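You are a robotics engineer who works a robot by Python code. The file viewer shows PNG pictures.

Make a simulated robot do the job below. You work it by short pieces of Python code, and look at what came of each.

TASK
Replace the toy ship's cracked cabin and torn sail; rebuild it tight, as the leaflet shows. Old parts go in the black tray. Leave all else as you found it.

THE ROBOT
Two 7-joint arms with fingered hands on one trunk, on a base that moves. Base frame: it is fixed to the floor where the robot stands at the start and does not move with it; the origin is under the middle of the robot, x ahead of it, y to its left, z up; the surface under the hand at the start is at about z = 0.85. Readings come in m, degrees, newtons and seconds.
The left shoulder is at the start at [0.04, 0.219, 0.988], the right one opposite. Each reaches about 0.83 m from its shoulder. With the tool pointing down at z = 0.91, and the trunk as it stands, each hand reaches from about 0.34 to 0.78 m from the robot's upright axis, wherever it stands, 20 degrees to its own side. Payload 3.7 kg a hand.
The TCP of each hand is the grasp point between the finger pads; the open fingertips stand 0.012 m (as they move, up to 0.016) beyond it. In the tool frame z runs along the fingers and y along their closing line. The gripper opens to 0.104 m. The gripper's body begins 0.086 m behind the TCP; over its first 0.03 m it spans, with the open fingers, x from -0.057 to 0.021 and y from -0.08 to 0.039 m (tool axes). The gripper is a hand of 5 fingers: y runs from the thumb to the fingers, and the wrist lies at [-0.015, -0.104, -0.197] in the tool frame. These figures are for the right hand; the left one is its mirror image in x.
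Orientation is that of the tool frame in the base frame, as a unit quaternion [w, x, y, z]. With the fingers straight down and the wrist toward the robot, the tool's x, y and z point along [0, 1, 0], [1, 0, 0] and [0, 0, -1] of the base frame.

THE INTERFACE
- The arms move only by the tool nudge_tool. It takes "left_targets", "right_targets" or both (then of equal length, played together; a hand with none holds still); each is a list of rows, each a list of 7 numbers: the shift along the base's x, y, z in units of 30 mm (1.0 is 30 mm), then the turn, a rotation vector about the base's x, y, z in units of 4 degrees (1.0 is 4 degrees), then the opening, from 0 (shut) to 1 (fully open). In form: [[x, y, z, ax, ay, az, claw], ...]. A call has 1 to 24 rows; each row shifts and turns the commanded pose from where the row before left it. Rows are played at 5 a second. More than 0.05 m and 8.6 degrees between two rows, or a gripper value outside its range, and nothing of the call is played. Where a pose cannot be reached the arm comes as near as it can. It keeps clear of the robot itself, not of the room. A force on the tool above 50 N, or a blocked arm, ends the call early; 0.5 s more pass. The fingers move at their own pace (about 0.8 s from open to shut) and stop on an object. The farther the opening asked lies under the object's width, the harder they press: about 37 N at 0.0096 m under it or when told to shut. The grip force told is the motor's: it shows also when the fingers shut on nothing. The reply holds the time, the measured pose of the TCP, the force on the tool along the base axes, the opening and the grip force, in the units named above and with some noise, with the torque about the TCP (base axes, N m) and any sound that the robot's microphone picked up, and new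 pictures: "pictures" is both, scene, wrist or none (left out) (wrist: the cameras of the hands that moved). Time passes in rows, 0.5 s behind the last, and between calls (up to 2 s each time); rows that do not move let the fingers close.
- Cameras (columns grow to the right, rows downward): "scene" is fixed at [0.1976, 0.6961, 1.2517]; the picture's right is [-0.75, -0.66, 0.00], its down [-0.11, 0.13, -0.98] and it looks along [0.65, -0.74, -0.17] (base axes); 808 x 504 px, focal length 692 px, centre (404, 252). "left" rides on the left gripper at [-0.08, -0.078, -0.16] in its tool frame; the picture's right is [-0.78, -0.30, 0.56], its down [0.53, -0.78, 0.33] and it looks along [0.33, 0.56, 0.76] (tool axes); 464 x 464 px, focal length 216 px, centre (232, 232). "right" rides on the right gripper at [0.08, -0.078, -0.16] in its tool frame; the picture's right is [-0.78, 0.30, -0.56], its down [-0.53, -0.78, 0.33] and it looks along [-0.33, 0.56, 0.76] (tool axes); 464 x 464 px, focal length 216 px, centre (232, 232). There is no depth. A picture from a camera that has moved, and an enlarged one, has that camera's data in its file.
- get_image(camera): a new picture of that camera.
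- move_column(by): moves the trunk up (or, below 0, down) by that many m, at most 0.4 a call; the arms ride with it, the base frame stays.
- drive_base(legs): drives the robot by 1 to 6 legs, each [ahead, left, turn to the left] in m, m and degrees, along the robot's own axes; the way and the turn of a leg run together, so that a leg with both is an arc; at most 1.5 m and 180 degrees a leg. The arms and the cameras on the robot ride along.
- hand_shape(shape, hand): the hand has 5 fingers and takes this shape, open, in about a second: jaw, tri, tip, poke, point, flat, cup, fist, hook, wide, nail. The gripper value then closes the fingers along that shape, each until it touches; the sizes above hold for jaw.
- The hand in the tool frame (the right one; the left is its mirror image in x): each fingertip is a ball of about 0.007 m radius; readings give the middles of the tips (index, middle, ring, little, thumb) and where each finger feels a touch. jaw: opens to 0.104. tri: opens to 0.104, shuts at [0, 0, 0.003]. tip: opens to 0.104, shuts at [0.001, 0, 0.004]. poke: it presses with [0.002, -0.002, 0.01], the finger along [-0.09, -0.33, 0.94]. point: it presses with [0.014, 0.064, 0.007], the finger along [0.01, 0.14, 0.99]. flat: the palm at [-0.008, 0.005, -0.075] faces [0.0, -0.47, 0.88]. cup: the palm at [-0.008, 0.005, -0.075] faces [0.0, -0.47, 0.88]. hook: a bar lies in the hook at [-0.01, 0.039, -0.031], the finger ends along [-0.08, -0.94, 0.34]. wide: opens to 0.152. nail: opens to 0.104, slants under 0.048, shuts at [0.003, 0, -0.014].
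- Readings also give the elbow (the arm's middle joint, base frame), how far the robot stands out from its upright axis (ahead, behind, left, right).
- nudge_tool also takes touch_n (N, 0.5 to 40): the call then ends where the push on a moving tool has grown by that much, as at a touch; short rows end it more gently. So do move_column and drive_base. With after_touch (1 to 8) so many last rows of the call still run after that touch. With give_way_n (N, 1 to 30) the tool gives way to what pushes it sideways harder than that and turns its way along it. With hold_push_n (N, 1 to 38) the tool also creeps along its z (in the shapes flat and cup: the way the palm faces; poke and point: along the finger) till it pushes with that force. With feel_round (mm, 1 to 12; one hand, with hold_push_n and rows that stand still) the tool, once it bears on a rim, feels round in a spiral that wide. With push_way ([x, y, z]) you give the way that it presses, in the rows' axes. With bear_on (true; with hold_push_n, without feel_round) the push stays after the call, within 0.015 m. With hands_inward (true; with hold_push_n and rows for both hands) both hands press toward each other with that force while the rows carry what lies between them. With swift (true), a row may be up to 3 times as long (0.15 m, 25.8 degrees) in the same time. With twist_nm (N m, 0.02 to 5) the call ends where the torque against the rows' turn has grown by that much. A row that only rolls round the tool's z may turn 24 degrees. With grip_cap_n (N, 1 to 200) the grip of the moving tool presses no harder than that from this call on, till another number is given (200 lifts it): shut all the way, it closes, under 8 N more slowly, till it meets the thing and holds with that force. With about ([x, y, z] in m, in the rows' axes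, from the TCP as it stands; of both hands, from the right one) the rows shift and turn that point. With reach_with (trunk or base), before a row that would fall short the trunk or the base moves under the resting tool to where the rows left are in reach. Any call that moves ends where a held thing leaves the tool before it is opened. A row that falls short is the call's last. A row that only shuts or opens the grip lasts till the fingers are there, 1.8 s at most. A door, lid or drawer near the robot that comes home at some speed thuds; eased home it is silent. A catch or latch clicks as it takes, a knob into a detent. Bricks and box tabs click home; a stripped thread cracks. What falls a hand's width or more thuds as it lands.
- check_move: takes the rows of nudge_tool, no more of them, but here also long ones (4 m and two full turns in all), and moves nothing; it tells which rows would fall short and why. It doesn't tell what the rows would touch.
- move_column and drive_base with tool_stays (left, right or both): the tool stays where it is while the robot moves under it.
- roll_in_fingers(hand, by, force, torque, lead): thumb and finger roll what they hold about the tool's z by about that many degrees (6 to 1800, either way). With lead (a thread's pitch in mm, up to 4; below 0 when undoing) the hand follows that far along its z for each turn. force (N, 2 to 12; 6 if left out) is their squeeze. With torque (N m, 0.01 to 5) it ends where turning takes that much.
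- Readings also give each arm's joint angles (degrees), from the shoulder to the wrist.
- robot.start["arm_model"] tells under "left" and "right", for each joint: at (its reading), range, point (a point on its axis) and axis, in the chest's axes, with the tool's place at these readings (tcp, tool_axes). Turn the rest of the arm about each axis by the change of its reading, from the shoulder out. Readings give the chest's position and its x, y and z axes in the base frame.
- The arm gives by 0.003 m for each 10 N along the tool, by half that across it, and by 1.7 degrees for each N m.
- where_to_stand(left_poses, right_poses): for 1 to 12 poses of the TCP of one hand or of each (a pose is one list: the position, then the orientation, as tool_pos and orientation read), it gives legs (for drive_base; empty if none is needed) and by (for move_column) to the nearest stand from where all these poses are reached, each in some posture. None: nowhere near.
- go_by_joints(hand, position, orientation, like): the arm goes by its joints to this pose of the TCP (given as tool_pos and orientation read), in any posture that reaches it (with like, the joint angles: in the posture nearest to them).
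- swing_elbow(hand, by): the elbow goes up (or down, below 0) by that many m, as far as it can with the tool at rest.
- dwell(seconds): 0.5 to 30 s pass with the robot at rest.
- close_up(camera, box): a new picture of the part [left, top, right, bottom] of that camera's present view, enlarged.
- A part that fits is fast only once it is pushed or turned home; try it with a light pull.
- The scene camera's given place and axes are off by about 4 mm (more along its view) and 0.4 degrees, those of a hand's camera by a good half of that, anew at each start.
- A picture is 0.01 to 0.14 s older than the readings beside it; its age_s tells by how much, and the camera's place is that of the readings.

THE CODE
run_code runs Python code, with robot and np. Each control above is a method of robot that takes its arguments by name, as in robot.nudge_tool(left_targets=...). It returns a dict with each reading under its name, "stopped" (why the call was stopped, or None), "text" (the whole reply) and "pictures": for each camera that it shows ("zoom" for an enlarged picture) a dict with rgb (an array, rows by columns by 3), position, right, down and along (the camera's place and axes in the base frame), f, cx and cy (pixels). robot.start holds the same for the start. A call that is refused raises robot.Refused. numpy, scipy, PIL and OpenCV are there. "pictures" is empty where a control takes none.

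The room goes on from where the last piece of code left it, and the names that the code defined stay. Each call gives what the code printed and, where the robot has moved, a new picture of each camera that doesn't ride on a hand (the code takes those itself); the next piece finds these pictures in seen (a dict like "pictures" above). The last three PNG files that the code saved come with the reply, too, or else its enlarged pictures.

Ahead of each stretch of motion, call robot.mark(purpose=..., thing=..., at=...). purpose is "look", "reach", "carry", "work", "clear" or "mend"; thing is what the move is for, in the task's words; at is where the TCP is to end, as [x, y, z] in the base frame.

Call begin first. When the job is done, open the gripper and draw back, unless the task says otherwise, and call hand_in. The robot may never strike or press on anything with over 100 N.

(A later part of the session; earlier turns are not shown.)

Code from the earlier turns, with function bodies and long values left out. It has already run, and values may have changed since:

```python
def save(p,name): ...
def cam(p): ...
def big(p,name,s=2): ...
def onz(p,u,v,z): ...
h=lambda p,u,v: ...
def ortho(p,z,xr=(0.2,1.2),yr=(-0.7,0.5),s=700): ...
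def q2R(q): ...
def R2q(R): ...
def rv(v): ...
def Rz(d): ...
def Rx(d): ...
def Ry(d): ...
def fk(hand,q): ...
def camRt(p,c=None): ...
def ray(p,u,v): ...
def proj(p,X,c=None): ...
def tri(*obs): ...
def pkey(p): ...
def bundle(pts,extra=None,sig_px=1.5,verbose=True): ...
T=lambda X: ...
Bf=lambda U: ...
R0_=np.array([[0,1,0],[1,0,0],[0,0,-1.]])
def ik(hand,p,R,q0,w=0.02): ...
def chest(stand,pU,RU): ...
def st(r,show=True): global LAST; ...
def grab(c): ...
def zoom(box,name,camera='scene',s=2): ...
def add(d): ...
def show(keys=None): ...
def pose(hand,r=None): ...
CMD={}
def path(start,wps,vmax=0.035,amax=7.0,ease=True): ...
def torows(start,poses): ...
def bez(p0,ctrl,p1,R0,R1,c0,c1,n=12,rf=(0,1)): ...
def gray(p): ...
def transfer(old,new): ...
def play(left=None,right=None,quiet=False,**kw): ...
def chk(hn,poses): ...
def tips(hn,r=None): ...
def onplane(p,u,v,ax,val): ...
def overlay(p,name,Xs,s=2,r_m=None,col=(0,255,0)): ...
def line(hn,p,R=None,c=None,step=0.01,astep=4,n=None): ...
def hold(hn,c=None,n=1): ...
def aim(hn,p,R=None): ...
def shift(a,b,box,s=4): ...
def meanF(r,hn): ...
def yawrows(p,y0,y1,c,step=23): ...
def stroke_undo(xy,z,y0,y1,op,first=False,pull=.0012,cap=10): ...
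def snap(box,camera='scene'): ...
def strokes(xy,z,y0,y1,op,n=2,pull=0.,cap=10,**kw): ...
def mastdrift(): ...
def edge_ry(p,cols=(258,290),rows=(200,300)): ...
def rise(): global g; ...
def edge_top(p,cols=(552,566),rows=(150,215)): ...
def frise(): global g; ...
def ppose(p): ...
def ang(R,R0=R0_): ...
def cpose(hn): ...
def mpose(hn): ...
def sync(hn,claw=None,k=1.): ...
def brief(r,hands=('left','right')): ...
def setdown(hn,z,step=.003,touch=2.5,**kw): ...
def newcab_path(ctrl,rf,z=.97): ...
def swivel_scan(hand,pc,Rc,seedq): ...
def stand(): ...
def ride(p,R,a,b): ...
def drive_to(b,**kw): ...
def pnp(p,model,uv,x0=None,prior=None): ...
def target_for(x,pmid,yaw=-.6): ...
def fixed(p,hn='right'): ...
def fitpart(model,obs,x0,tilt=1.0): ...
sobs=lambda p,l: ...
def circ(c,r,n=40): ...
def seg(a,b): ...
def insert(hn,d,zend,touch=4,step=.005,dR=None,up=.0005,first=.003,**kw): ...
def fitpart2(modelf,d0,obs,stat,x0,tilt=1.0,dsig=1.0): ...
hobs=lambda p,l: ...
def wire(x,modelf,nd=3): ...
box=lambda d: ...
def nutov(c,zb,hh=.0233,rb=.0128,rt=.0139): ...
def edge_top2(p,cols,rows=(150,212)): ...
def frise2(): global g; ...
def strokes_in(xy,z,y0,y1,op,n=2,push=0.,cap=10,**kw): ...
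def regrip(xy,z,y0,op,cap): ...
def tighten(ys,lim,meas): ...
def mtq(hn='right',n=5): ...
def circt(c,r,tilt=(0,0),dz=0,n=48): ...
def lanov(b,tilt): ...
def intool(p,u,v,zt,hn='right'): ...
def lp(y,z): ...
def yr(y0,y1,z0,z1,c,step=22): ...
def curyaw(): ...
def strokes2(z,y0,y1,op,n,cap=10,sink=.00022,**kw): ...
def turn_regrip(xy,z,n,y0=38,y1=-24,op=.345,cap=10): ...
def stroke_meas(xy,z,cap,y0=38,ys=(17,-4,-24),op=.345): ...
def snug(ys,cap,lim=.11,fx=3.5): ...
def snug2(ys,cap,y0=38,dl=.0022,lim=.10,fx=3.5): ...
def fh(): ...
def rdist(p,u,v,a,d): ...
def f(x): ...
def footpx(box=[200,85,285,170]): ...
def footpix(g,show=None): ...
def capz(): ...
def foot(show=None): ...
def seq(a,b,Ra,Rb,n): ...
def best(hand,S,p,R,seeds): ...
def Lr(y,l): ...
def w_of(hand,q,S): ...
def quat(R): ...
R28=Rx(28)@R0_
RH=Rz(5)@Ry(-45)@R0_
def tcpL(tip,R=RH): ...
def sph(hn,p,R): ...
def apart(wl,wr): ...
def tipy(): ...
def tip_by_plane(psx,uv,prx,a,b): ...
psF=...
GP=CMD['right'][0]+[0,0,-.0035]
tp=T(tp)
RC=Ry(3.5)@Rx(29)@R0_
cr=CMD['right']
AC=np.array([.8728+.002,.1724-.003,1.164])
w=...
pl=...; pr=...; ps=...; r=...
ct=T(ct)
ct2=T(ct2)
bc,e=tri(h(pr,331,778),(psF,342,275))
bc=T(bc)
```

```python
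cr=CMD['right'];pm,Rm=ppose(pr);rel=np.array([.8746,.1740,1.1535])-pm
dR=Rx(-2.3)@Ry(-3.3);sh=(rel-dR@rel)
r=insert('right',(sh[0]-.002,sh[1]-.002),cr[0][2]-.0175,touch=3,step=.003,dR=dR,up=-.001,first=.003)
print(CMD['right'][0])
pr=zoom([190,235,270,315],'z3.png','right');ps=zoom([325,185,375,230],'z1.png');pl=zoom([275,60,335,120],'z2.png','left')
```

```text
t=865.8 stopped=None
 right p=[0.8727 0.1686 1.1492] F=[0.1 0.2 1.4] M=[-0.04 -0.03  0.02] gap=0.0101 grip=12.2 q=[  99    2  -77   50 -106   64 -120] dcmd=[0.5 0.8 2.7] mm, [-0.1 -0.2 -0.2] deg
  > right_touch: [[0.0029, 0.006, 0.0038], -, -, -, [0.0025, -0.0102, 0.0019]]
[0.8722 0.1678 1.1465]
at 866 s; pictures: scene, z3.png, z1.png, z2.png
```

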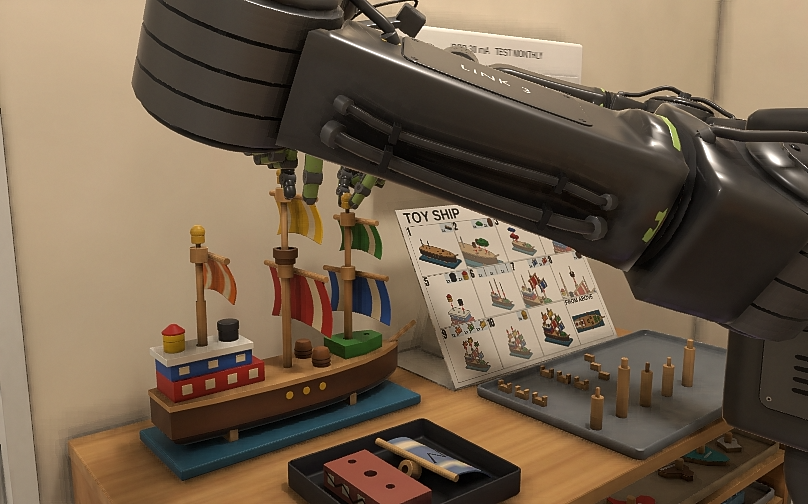

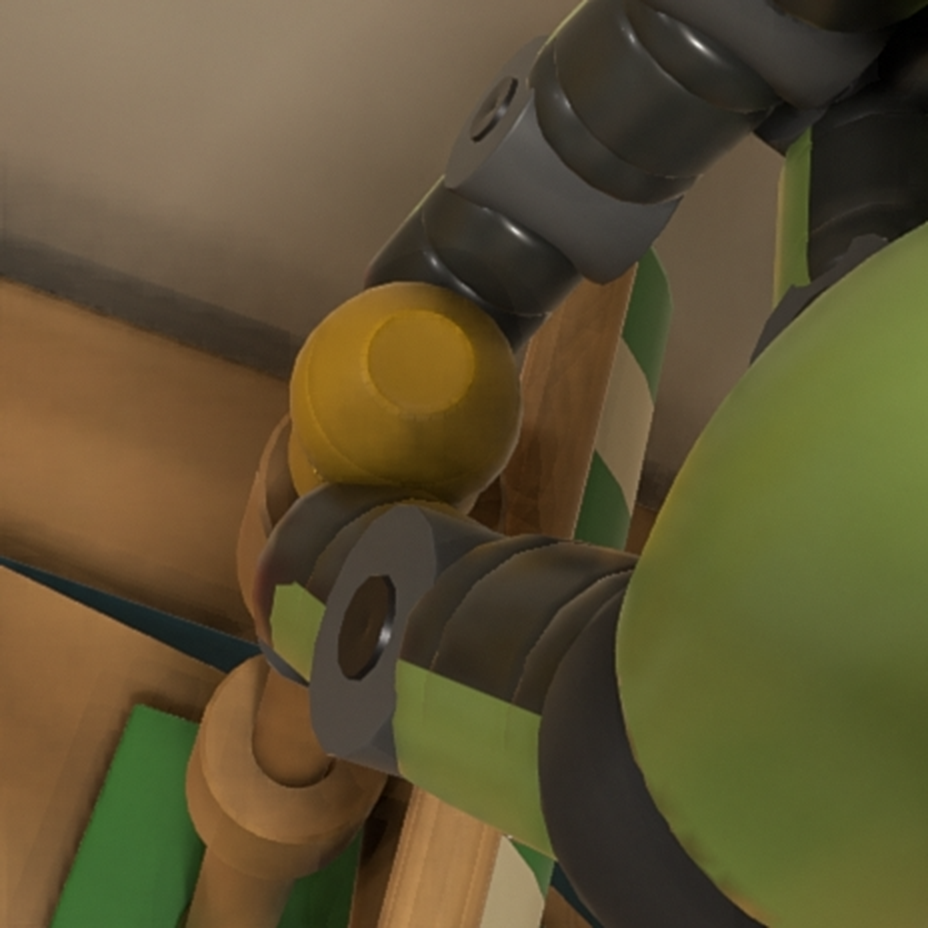

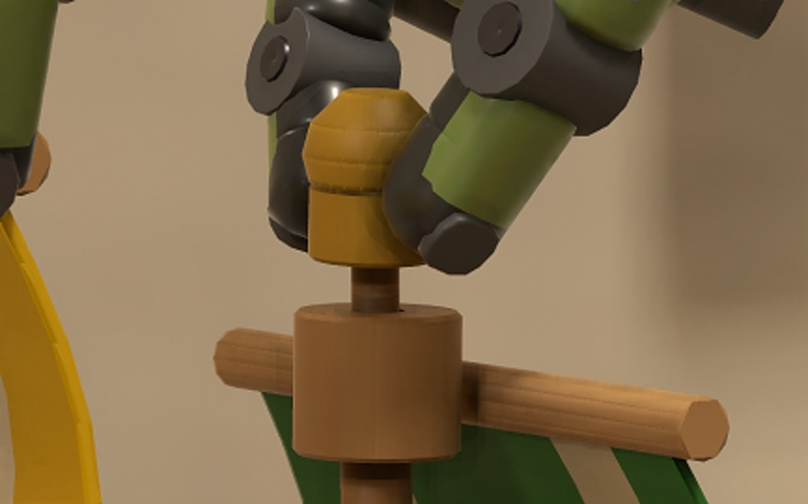

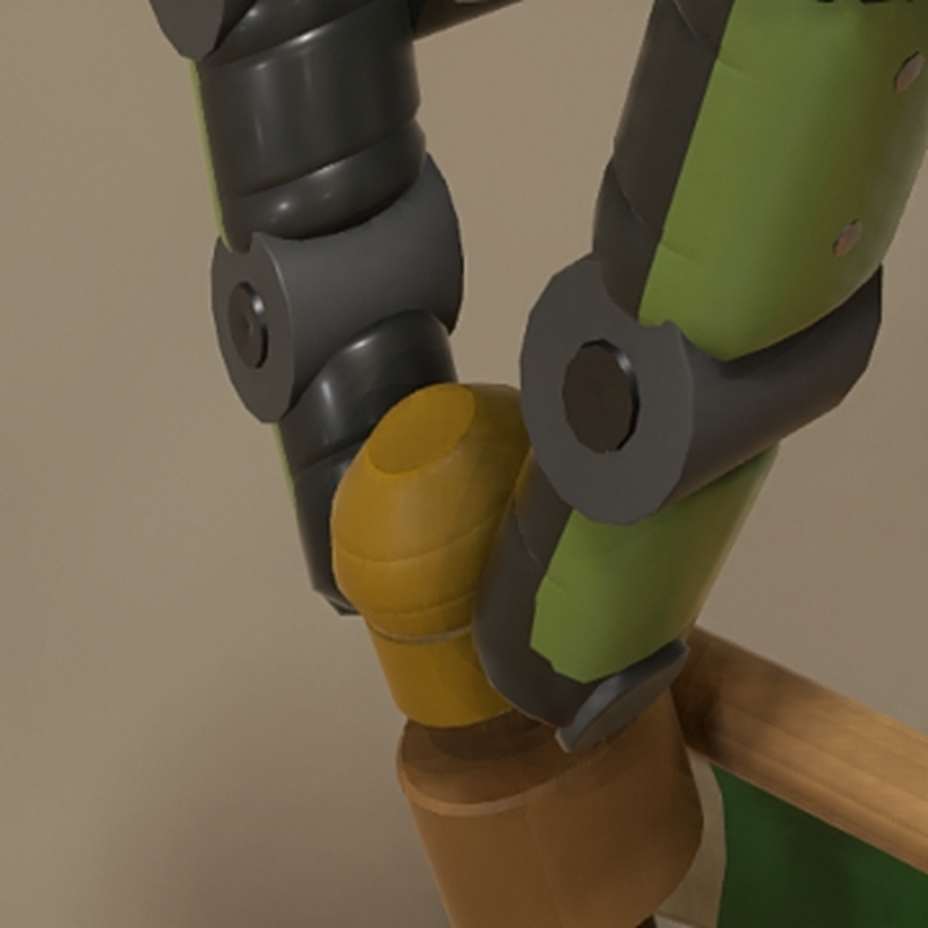

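```python
print(onplane(ps,372,91,0,.8728).round(4))
robot.mark(purpose='work',thing='fore mast cap',at=[float(x) for x in Bf(CMD['right'][0]-[0,0,.003])])
r=setdown('right',CMD['right'][0][2]-.0045,step=.0015,touch=7)
ps=zoom([325,185,375,230],'z1.png');print(CMD['right'][0])
```

```text
[0.8728 0.1724 1.1593]
t=866.7 stopped=None
 right p=[0.8717 0.168  1.1466] F=[-0.1  0.4  6.2] M=[ 0.06  0.02 -0.01] gap=0.0101 grip=11.9 q=[  98    2  -77   50 -107   64 -120] dcmd=[-0.5  0.2  4.6] mm, [ 0.1 -0.2 -0.2] deg
  > right_touch: [[0.0031, 0.0062, 0.0046], -, -, -, [0.0026, -0.0089, 0.0027]]
  > heard: snap
[0.8722 0.1678 1.142 ]
at 867 s; pictures: scene, z1.png
```

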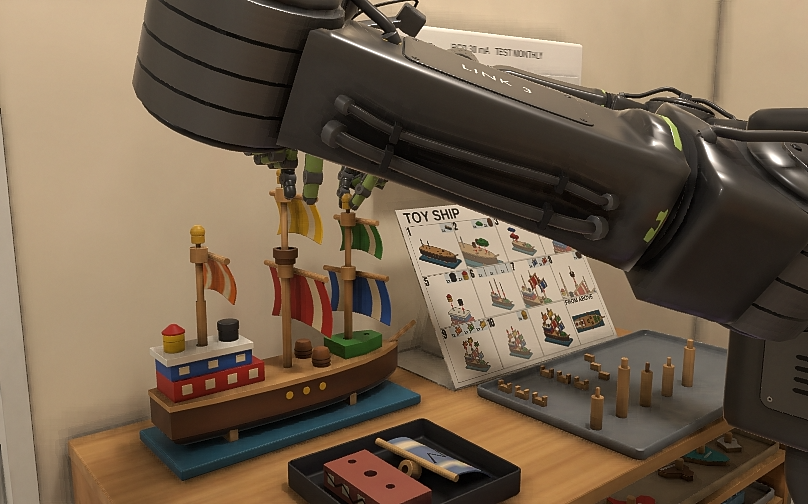

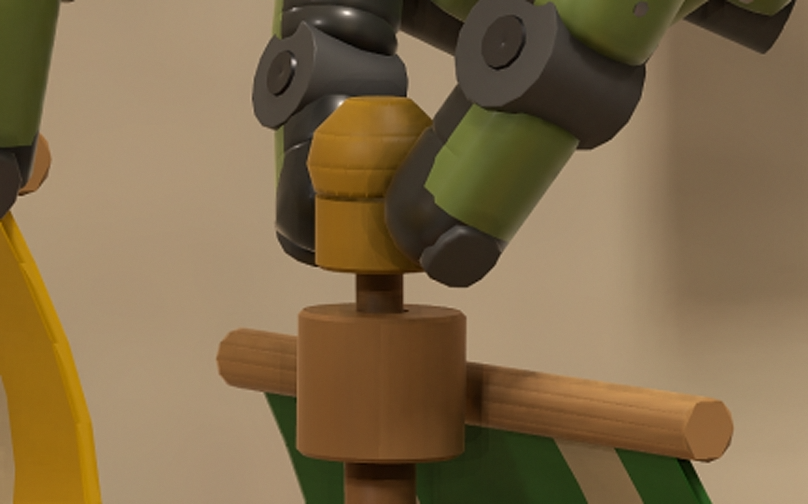

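```python
p=CMD['right'][0].copy()
r=play(None,line('right',p+[0,0,.0095],step=.0035),quiet=True,touch_n=12);brief(r,('right',))
g1=zoom([325,185,375,230],'z2.png');print('collar/yard shift px',shift(ps,g1,[560,370,740,470]))
if 'pop' not in r['text']:
    r=setdown('right',p[2]+.001,step=.003,touch=4.5)
    g2=zoom([325,185,375,230],'z1.png');print('back',shift(ps,g2,[560,370,740,470]),CMD['right'][0])
```

```text
t=868.5 stopped=None
 right p=[0.873  0.1668 1.1541] F=[ 0.3  0.6 -0.5] M=[-0.    0.01  0.03] gap=0.0101 grip=12.5 q=[  99    2  -76   50 -106   64 -120] dcmd=[ 0.8 -1.   2.6] mm, [-0.1 -0.2 -0.2] deg
  > right_touch: [[0.0023, 0.0058, 0.0032], -, -, -, [0.0011, -0.0097, 0.0022]]
collar/yard shift px (array([  5.0506, -48.8086], dtype=float32), 0.9790007472038269)
t=869.4 stopped=None
 right p=[0.8711 0.1664 1.1462] F=[0.  0.5 2.7] M=[-0.    0.01  0.  ] gap=0.0101 grip=11.8 q=[  98    2  -77   51 -107   64 -120] dcmd=[-1.1 -1.4  3.2] mm, [ 0.  -0.3 -0.2] deg
  > right_touch: [[0.0034, 0.0059, 0.0033], -, -, -, [0.002, -0.0097, 0.0022]]
back (array([10.7878,  0.972 ], dtype=float32), 0.9932360649108887) [0.8722 0.1678 1.143 ]
at 869 s; pictures: scene, z2.png, z1.png
```

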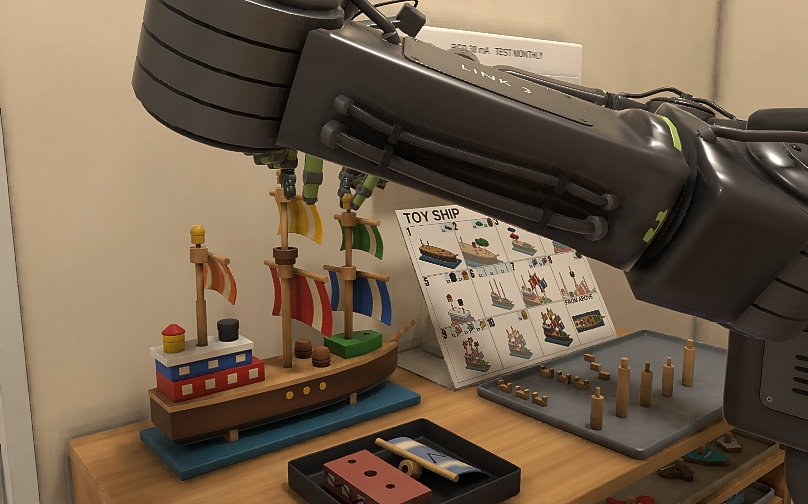

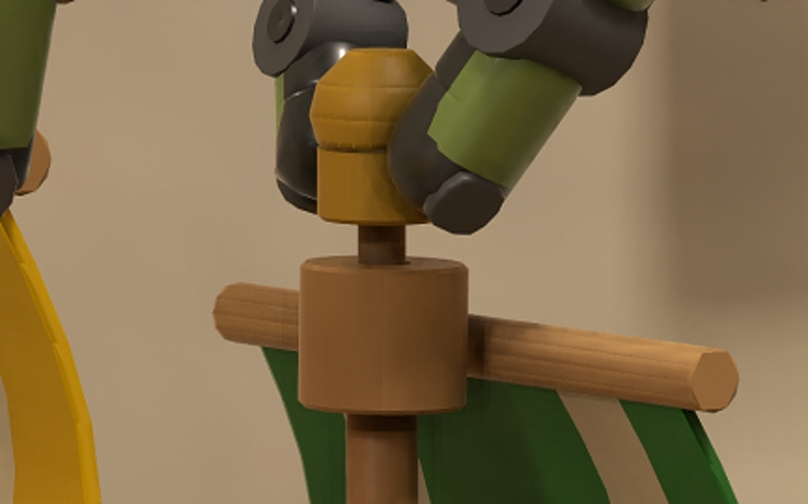

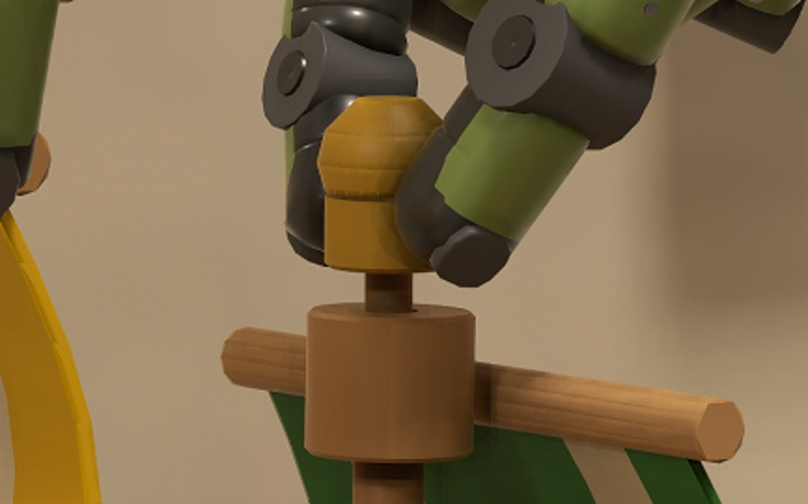

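```python
psF=zoom([250,180,420,330],'z1.png');pl=zoom([270,60,420,210],'z2.png','left');pr=zoom([110,160,330,380],'z3.png','right')
```

```text
at 869 s; pictures: z1.png, z2.png, z3.png
```

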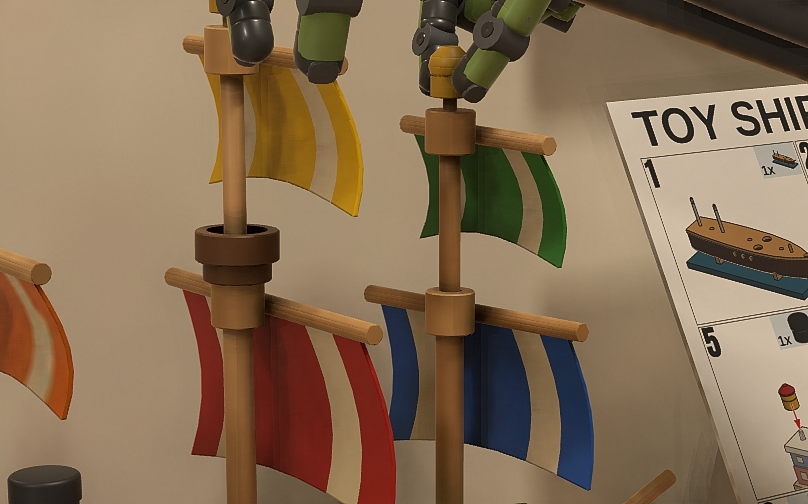

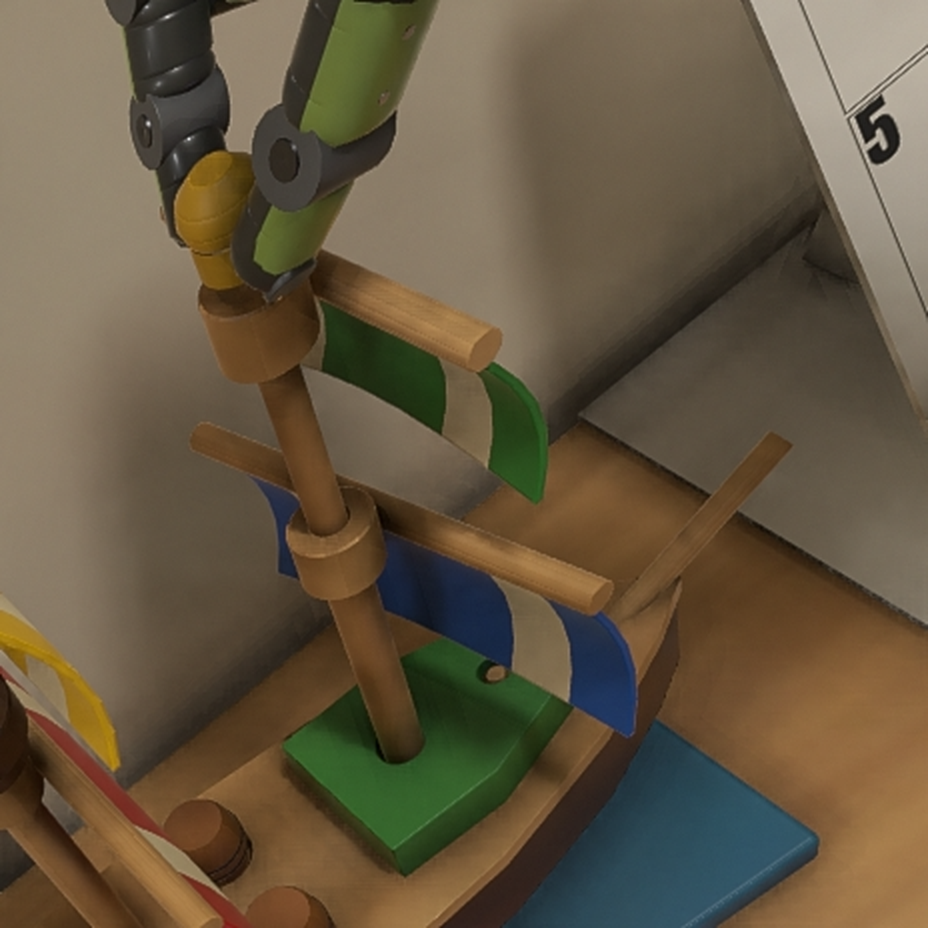

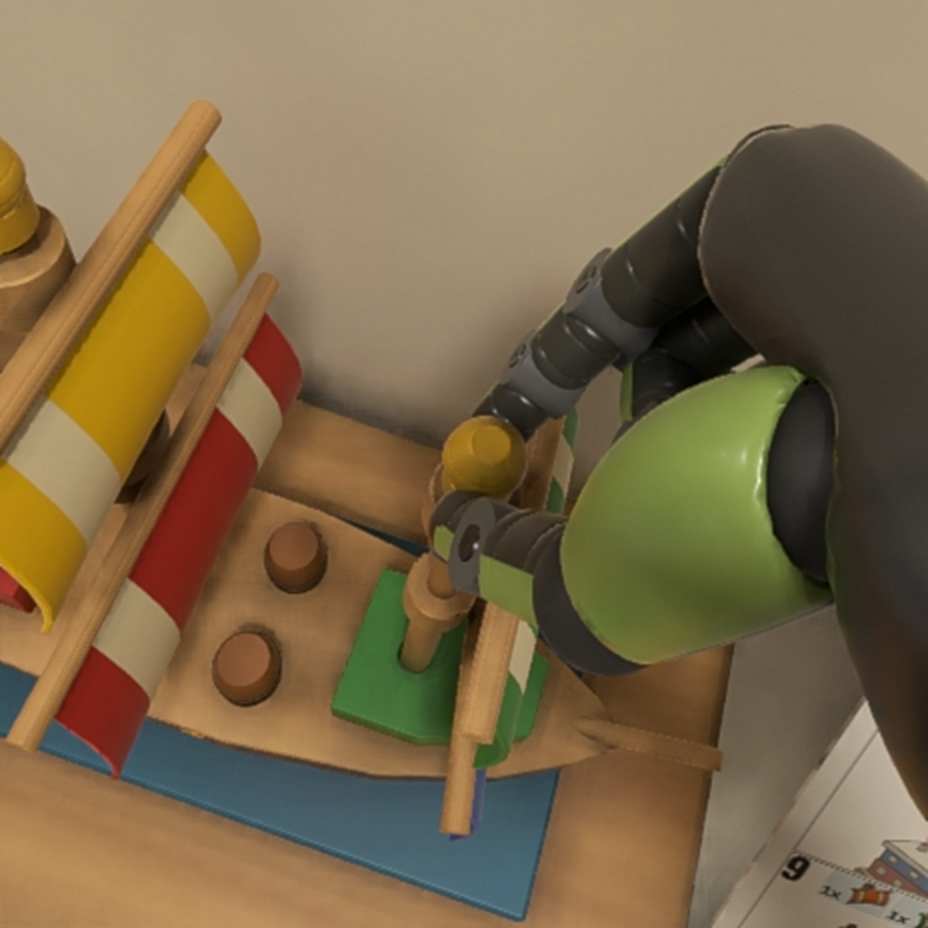

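```python
def yawof(a,b): d=b-a;return round(float(np.degrees(np.arctan2(d[1],d[0]))),1)
bn=T(tri((psF,582,332),h(pl,602,596),h(pr,455,831))[0]);bf=T(onz(*h(pl,201,438),1.0438));bf2=T(onz(psF,369,293,1.0438))
gn=T(tri((psF,549,146),h(pl,486,349),h(pr,478,737))[0]);gf=T(onz(*h(pr,553,425),gn[2]))
rn=T(onz(*h(pr,22,745),1.0605));rf=T(onz(*h(pr,268,282),1.0605))
print('blue',bn.round(4),bf.round(4),yawof(bn,bf),'green',gn.round(4),gf.round(4),yawof(gn,gf),'red',rn.round(3),rf.round(3),yawof(rn,rf))
a=T(onz(*h(pr,0,737),.8665));b=T(onz(*h(pr,524,913),.8665));c=T(onz(*h(pr,559,772),.8665));print('plate',yawof(b,c))
```

```text
blue [0.8127 0.1472 1.0448] [0.9354 0.1721 1.0438] 11.5 green [0.8247 0.1542 1.1205] [0.8976 0.1577 1.1205] 2.8 red [0.796 0.257 1.06 ] [0.944 0.262 1.06 ] 1.8
plate 0.1
at 869 s; pictures: none, as the robot has not moved
```

```python
cr=CMD['right'];p=cr[0].copy();R=cr[1];o=np.array([0,.004,0])
robot.mark(purpose='work',thing='fore mast',at=[float(x) for x in Bf(p)])
w=[(p+o-Rz(a)@o+[0,0,.0005],Rz(a)@R,0.) for a in (-2.2,-4.4,-6.5)]
r=play(None,w,quiet=True);brief(r,('right',))
ps=zoom([250,180,420,330],'z1.png');pl=zoom([270,60,420,210],'z2.png','left');pr=zoom([110,160,330,380],'z3.png','right')
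```

```text
t=870.4 stopped=None
 right p=[0.8719 0.1665 1.1469] F=[-0.2  0.1  2.8] M=[0.02 0.01 0.03] gap=0.0101 grip=11.7 q=[ 100    2  -79   53 -110   66 -110] dcmd=[ 0.2 -1.4  3.4] mm, [-0.1  0.  -0.1] deg
  > right_touch: [[0.0032, 0.006, 0.0046], -, -, -, [0.0011, -0.0094, 0.0011]]
at 870 s; pictures: scene, z1.png, z2.png, z3.png
```

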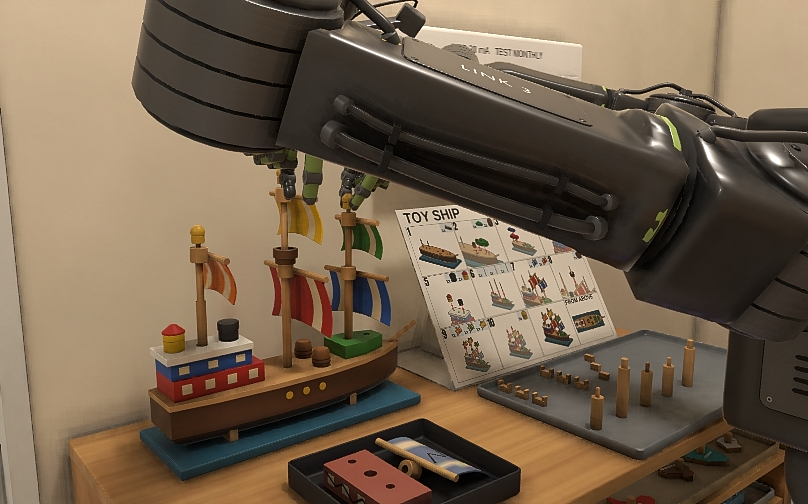

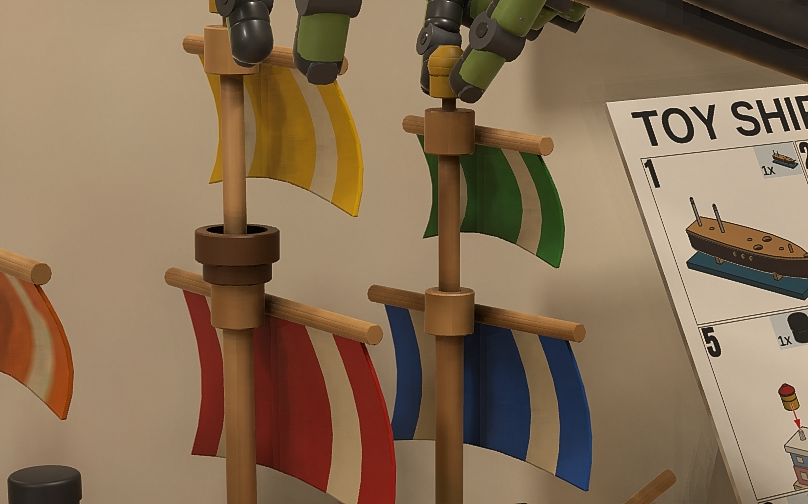

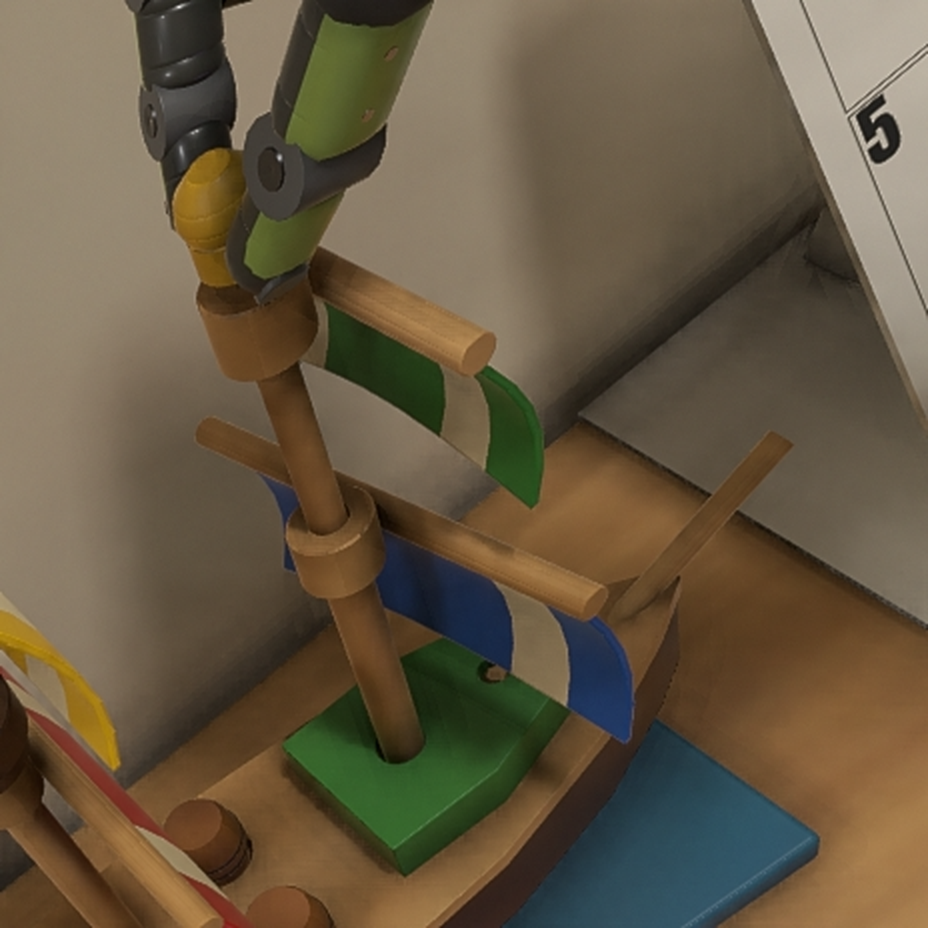

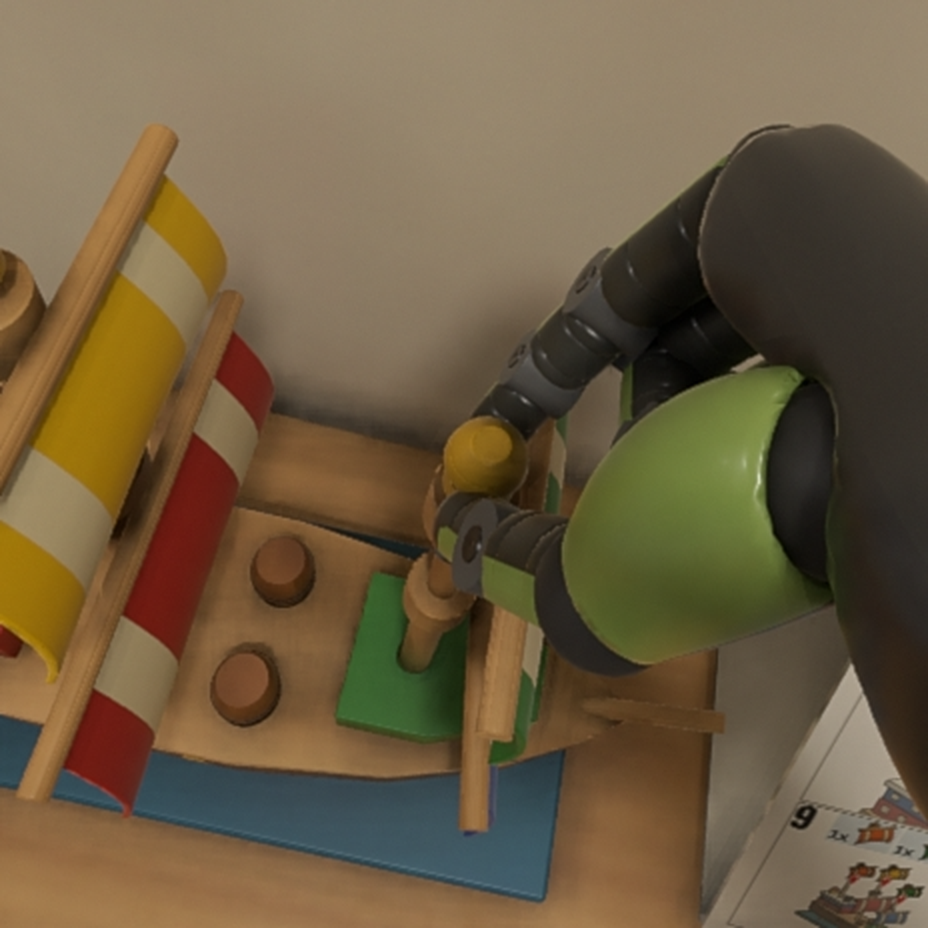

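```python
sync('left',k=.6);cl=CMD['left'];cl[1]=Rz(-6)@R0_
TP=np.array([.8195,.1305,1.0465])
wl=path(tuple(cl),[([.70,.255,1.11],Rz(0)@Ry(-22)@R0_,.8),(tcpL([.775,.16,1.078]),RH,1.),(tcpL([.80,.128,1.06]),RH,1.),(tcpL(TP),RH,1.)],vmax=.028,amax=6.5)
_=apart(wl,[tuple(CMD['right'])])
if chk('left',wl):
    robot.mark(purpose='reach',thing='new sail',at=[float(x) for x in Bf(tcpL(TP))])
    r=play(wl+[wl[-1]],None)
    pr=zoom([160,290,280,410],'z3.png','right');pl=zoom([180,150,330,300],'z2.png','left');ps=zoom([310,220,430,340],'z1.png')
```

```text
apart [102  98  99 104 111 112 109 108 108 104  94  85  80]
left 13 rows: every row is in reach
t=873.6 stopped=None
 left p=[0.7779 0.1271 1.0062] F=[-0.8 -0.  -0.1] M=[0.03 0.02 0.01] gap=0.0930 grip=0.1 q=[  93   21 -116  113    3  -94  115] dcmd=[ 1.  -0.4 -0.4] mm, [-0.   0.3  0.2] deg
  > right_touch: [[0.0013, 0.0068, 0.0044], -, -, -, [0.0018, -0.009, 0.0014]]
at 875 s; pictures: scene, z3.png, z2.png, z1.png
```

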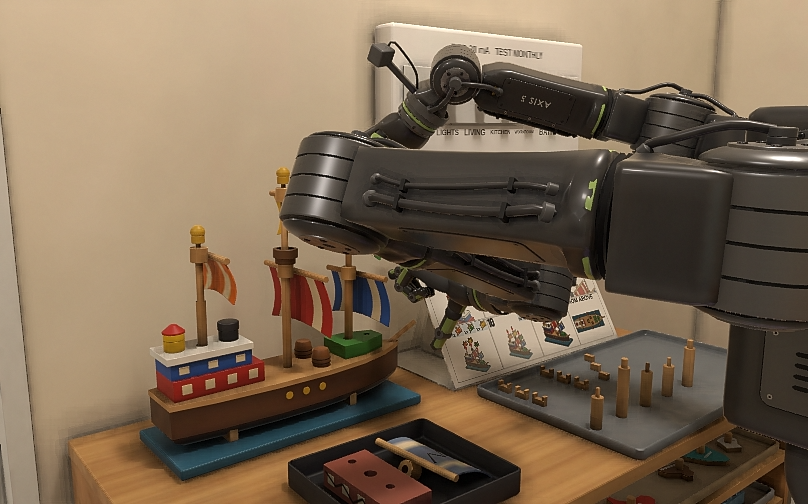

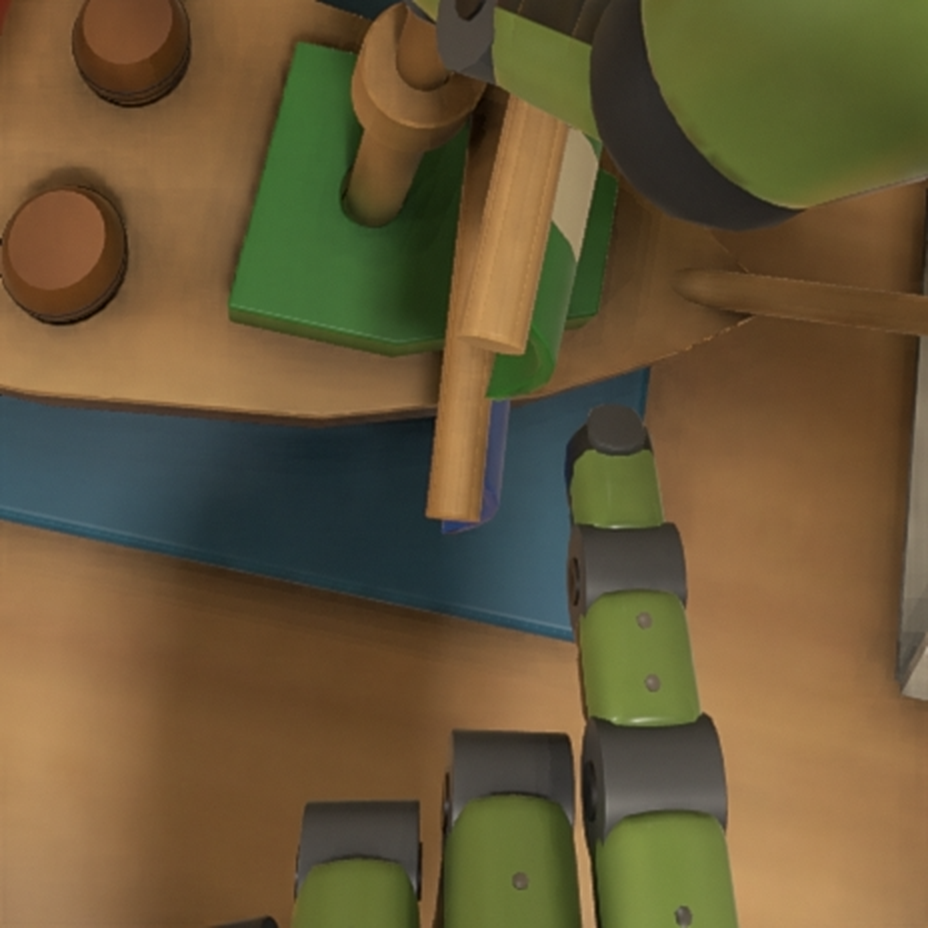

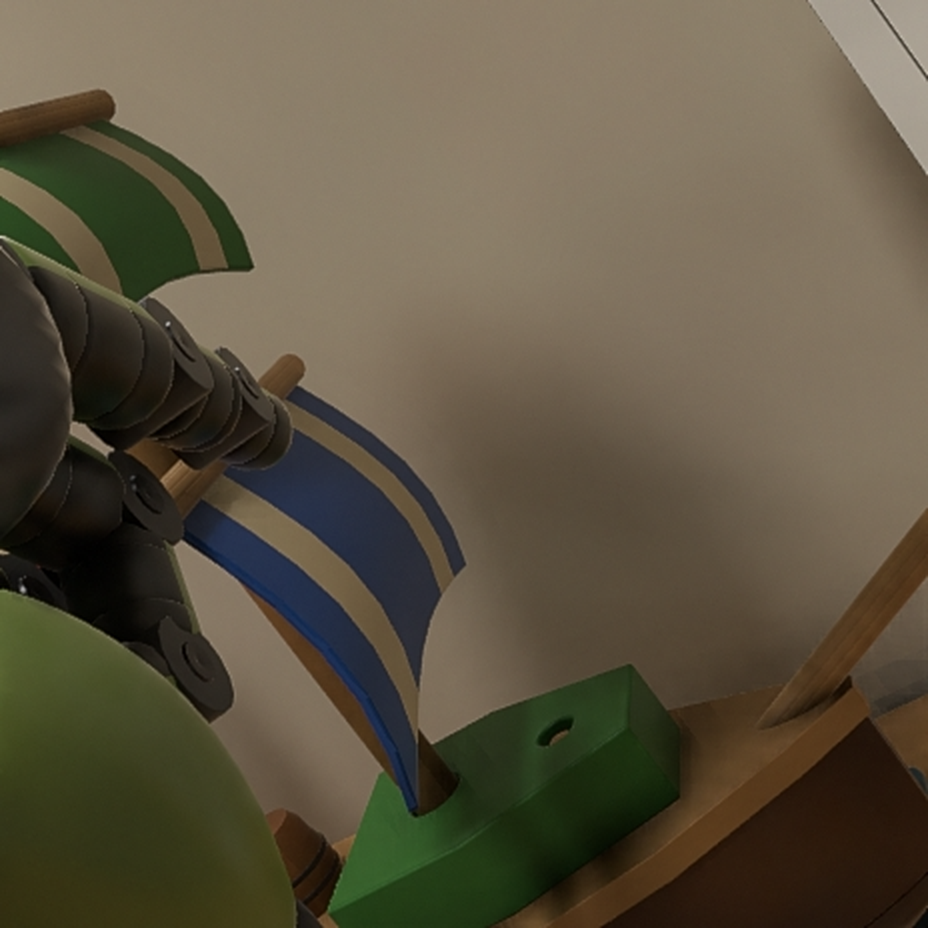

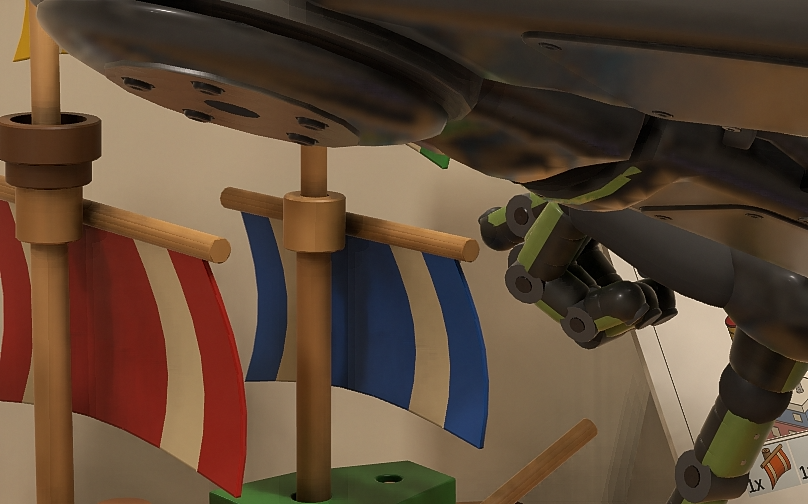

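```python
ft,e=tri(h(pr,608,447),(ps,499,229));ft=T(ft);bn,e2=tri(h(pr,454,519),(ps,471,250));bn=T(bn);bf=T(onz(ps,226,198,bn[2]))
cb=T(onz(*h(pr,420,62),1.055));print(ft.round(4),e,bn.round(4),e2,cb.round(4))
r_=bn[:2]-cb[:2];ang=np.degrees(np.arctan2(-r_[1],-r_[0]))-np.degrees(np.arctan2(.0131,.0625));print('yaw',ang)
vy=cb[1]-.0131-(cb[0]-ft[0])*np.tan(np.radians(1.2))
dv=vy-.004-.0075-ft[1];dz=bn[2]+.0005-ft[2];print(dv,dz)
if .008<dv<.025 and abs(dz)<.005:
    p=CMD['left'][0].copy()
    robot.mark(purpose='work',thing='new sail',at=[float(x) for x in Bf(p+[0,dv,dz])])
    w=[(p+[0,dv*k,dz*min(1,2*k)],RH,1.) for k in (.3,.52,.66,.78,.88,.95,1.)]
    r=play(w,None,touch_n=3)
    pr=zoom([160,290,280,410],'z3.png','right');ps=zoom([310,220,430,340],'z1.png')
```

```text
[0.8245 0.1301 1.0464] [0.1, 0.1] [0.8113 0.1513 1.0445] [0.8, 0.8] [0.8716 0.1712 1.055 ]
yaw 6.391556001119762
0.015460833473880359 -0.0014194637475188898
t=877.0 stopped=None
 left p=[0.7768 0.143  1.0063] F=[-0.3  0.4 -0.2] M=[-0.02 -0.    0.  ] gap=0.0930 grip=0.0 q=[  93   24 -116  114    2  -93  115] dcmd=[ 0. -0.  1.] mm, [0.  0.3 0.2] deg
  > right_touch: [[0.0011, 0.0062, 0.0039], -, -, -, [0.0001, -0.0091, 0.0021]]
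at 878 s; pictures: scene, z3.png, z1.png
```

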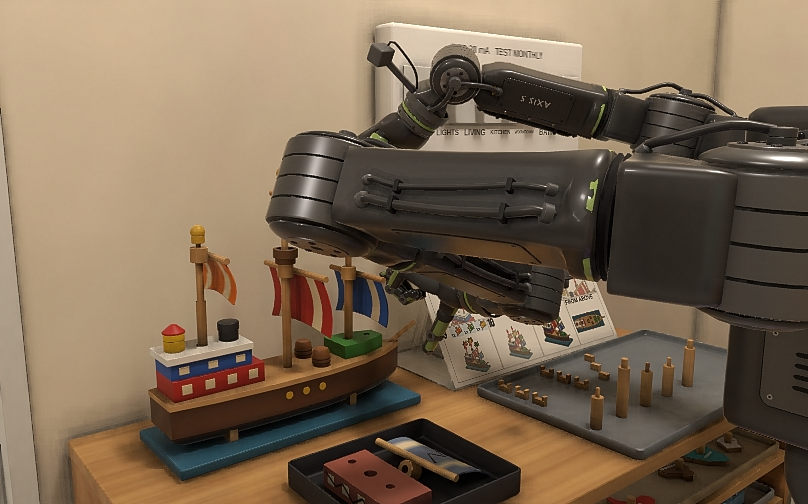

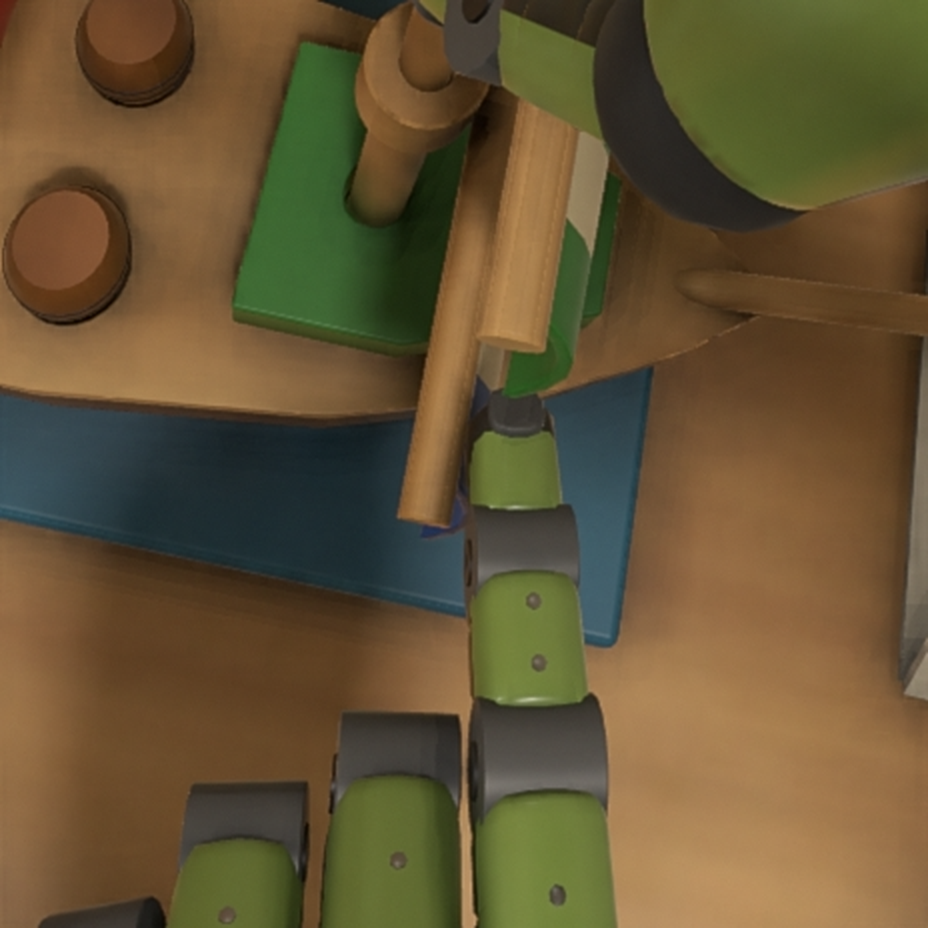

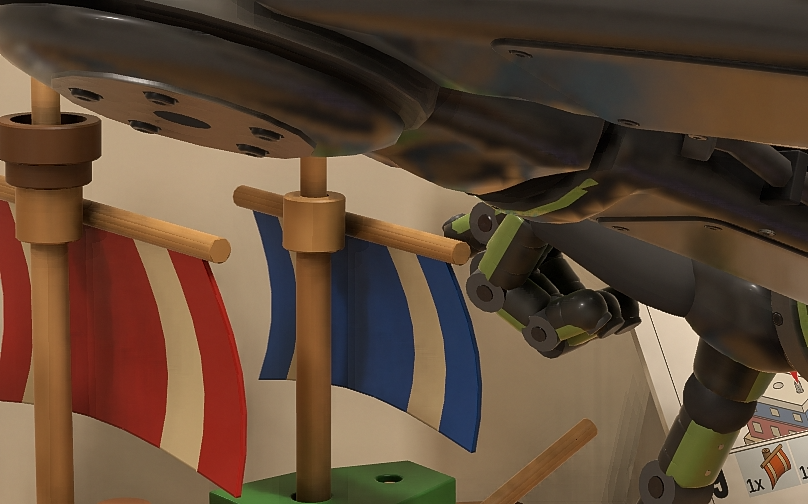

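```python
cl=CMD['left'];cr=CMD['right'];p=cr[0].copy();R=cr[1]
ENDL=np.array([.63,.37,1.17]);ENDR=np.array([.68,.02,1.05])
wl=path(tuple(cl),[(cl[0]+[-.003,-.005,.002],RH,1.),(tcpL([.78,.145,1.072]),RH,1.),([.67,.25,1.10],Ry(-24)@R0_,1.),(ENDL,Rz(-6)@R0_,1.)],vmax=.026,amax=6)
wr=[(p+[0,0,.0015],R,.16),(p+[0,0,.003],R,.28),(p+[0,0,.005],R,.30)]
wr+=path(wr[-1],[(p+[0,-.008,.03],R,.32),([.85,.125,1.195],Rz(-3)@Rx(30)@R0_,.5),([.76,.06,1.16],Rx(35)@R0_,.8),(ENDR,Rx(40)@R0_,1.)],vmax=.028)
wl,wr=apart(wl,wr)
if chk('left',wl) and chk('right',wr):
    robot.mark(purpose='clear',thing='toy ship',at=[float(x) for x in Bf(ENDR)])
    r=play(wl,wr)
    ps=zoom([120,150,440,490],'z1.png');pl=grab('left');big(pl,'z2.png',2);pr=grab('right');big(pr,'z3.png',2)
```

```text
apart [ 85  98 108 115 121 128 130 137 150 168 188 195 211 236 263 281 286]
left 17 rows: every row is in reach
right 17 rows: every row is in reach
t=884.1 stopped=None
 left p=[0.6298 0.3695 1.1701] F=[ 0.3  0.7 -0.3] M=[0.01 0.   0.  ] gap=0.0930 grip=0.1 q=[131  73 -98 119  91 -82  40] dcmd=[-0.2 -0.5  0.1] mm, [ 0.3  0.1 -0.4] deg
 right p=[0.6808 0.0197 1.0512] F=[ 0.8 -0.1  0.2] M=[-0.02  0.05  0.01] gap=0.0949 grip=0.1 q=[  78   52  -75  124 -122   54  -88] dcmd=[ 0.8 -0.3  1.2] mm, [-0.1 -0.2 -0.1] deg
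at 885 s; pictures: scene, z1.png, z2.png, z3.png
```

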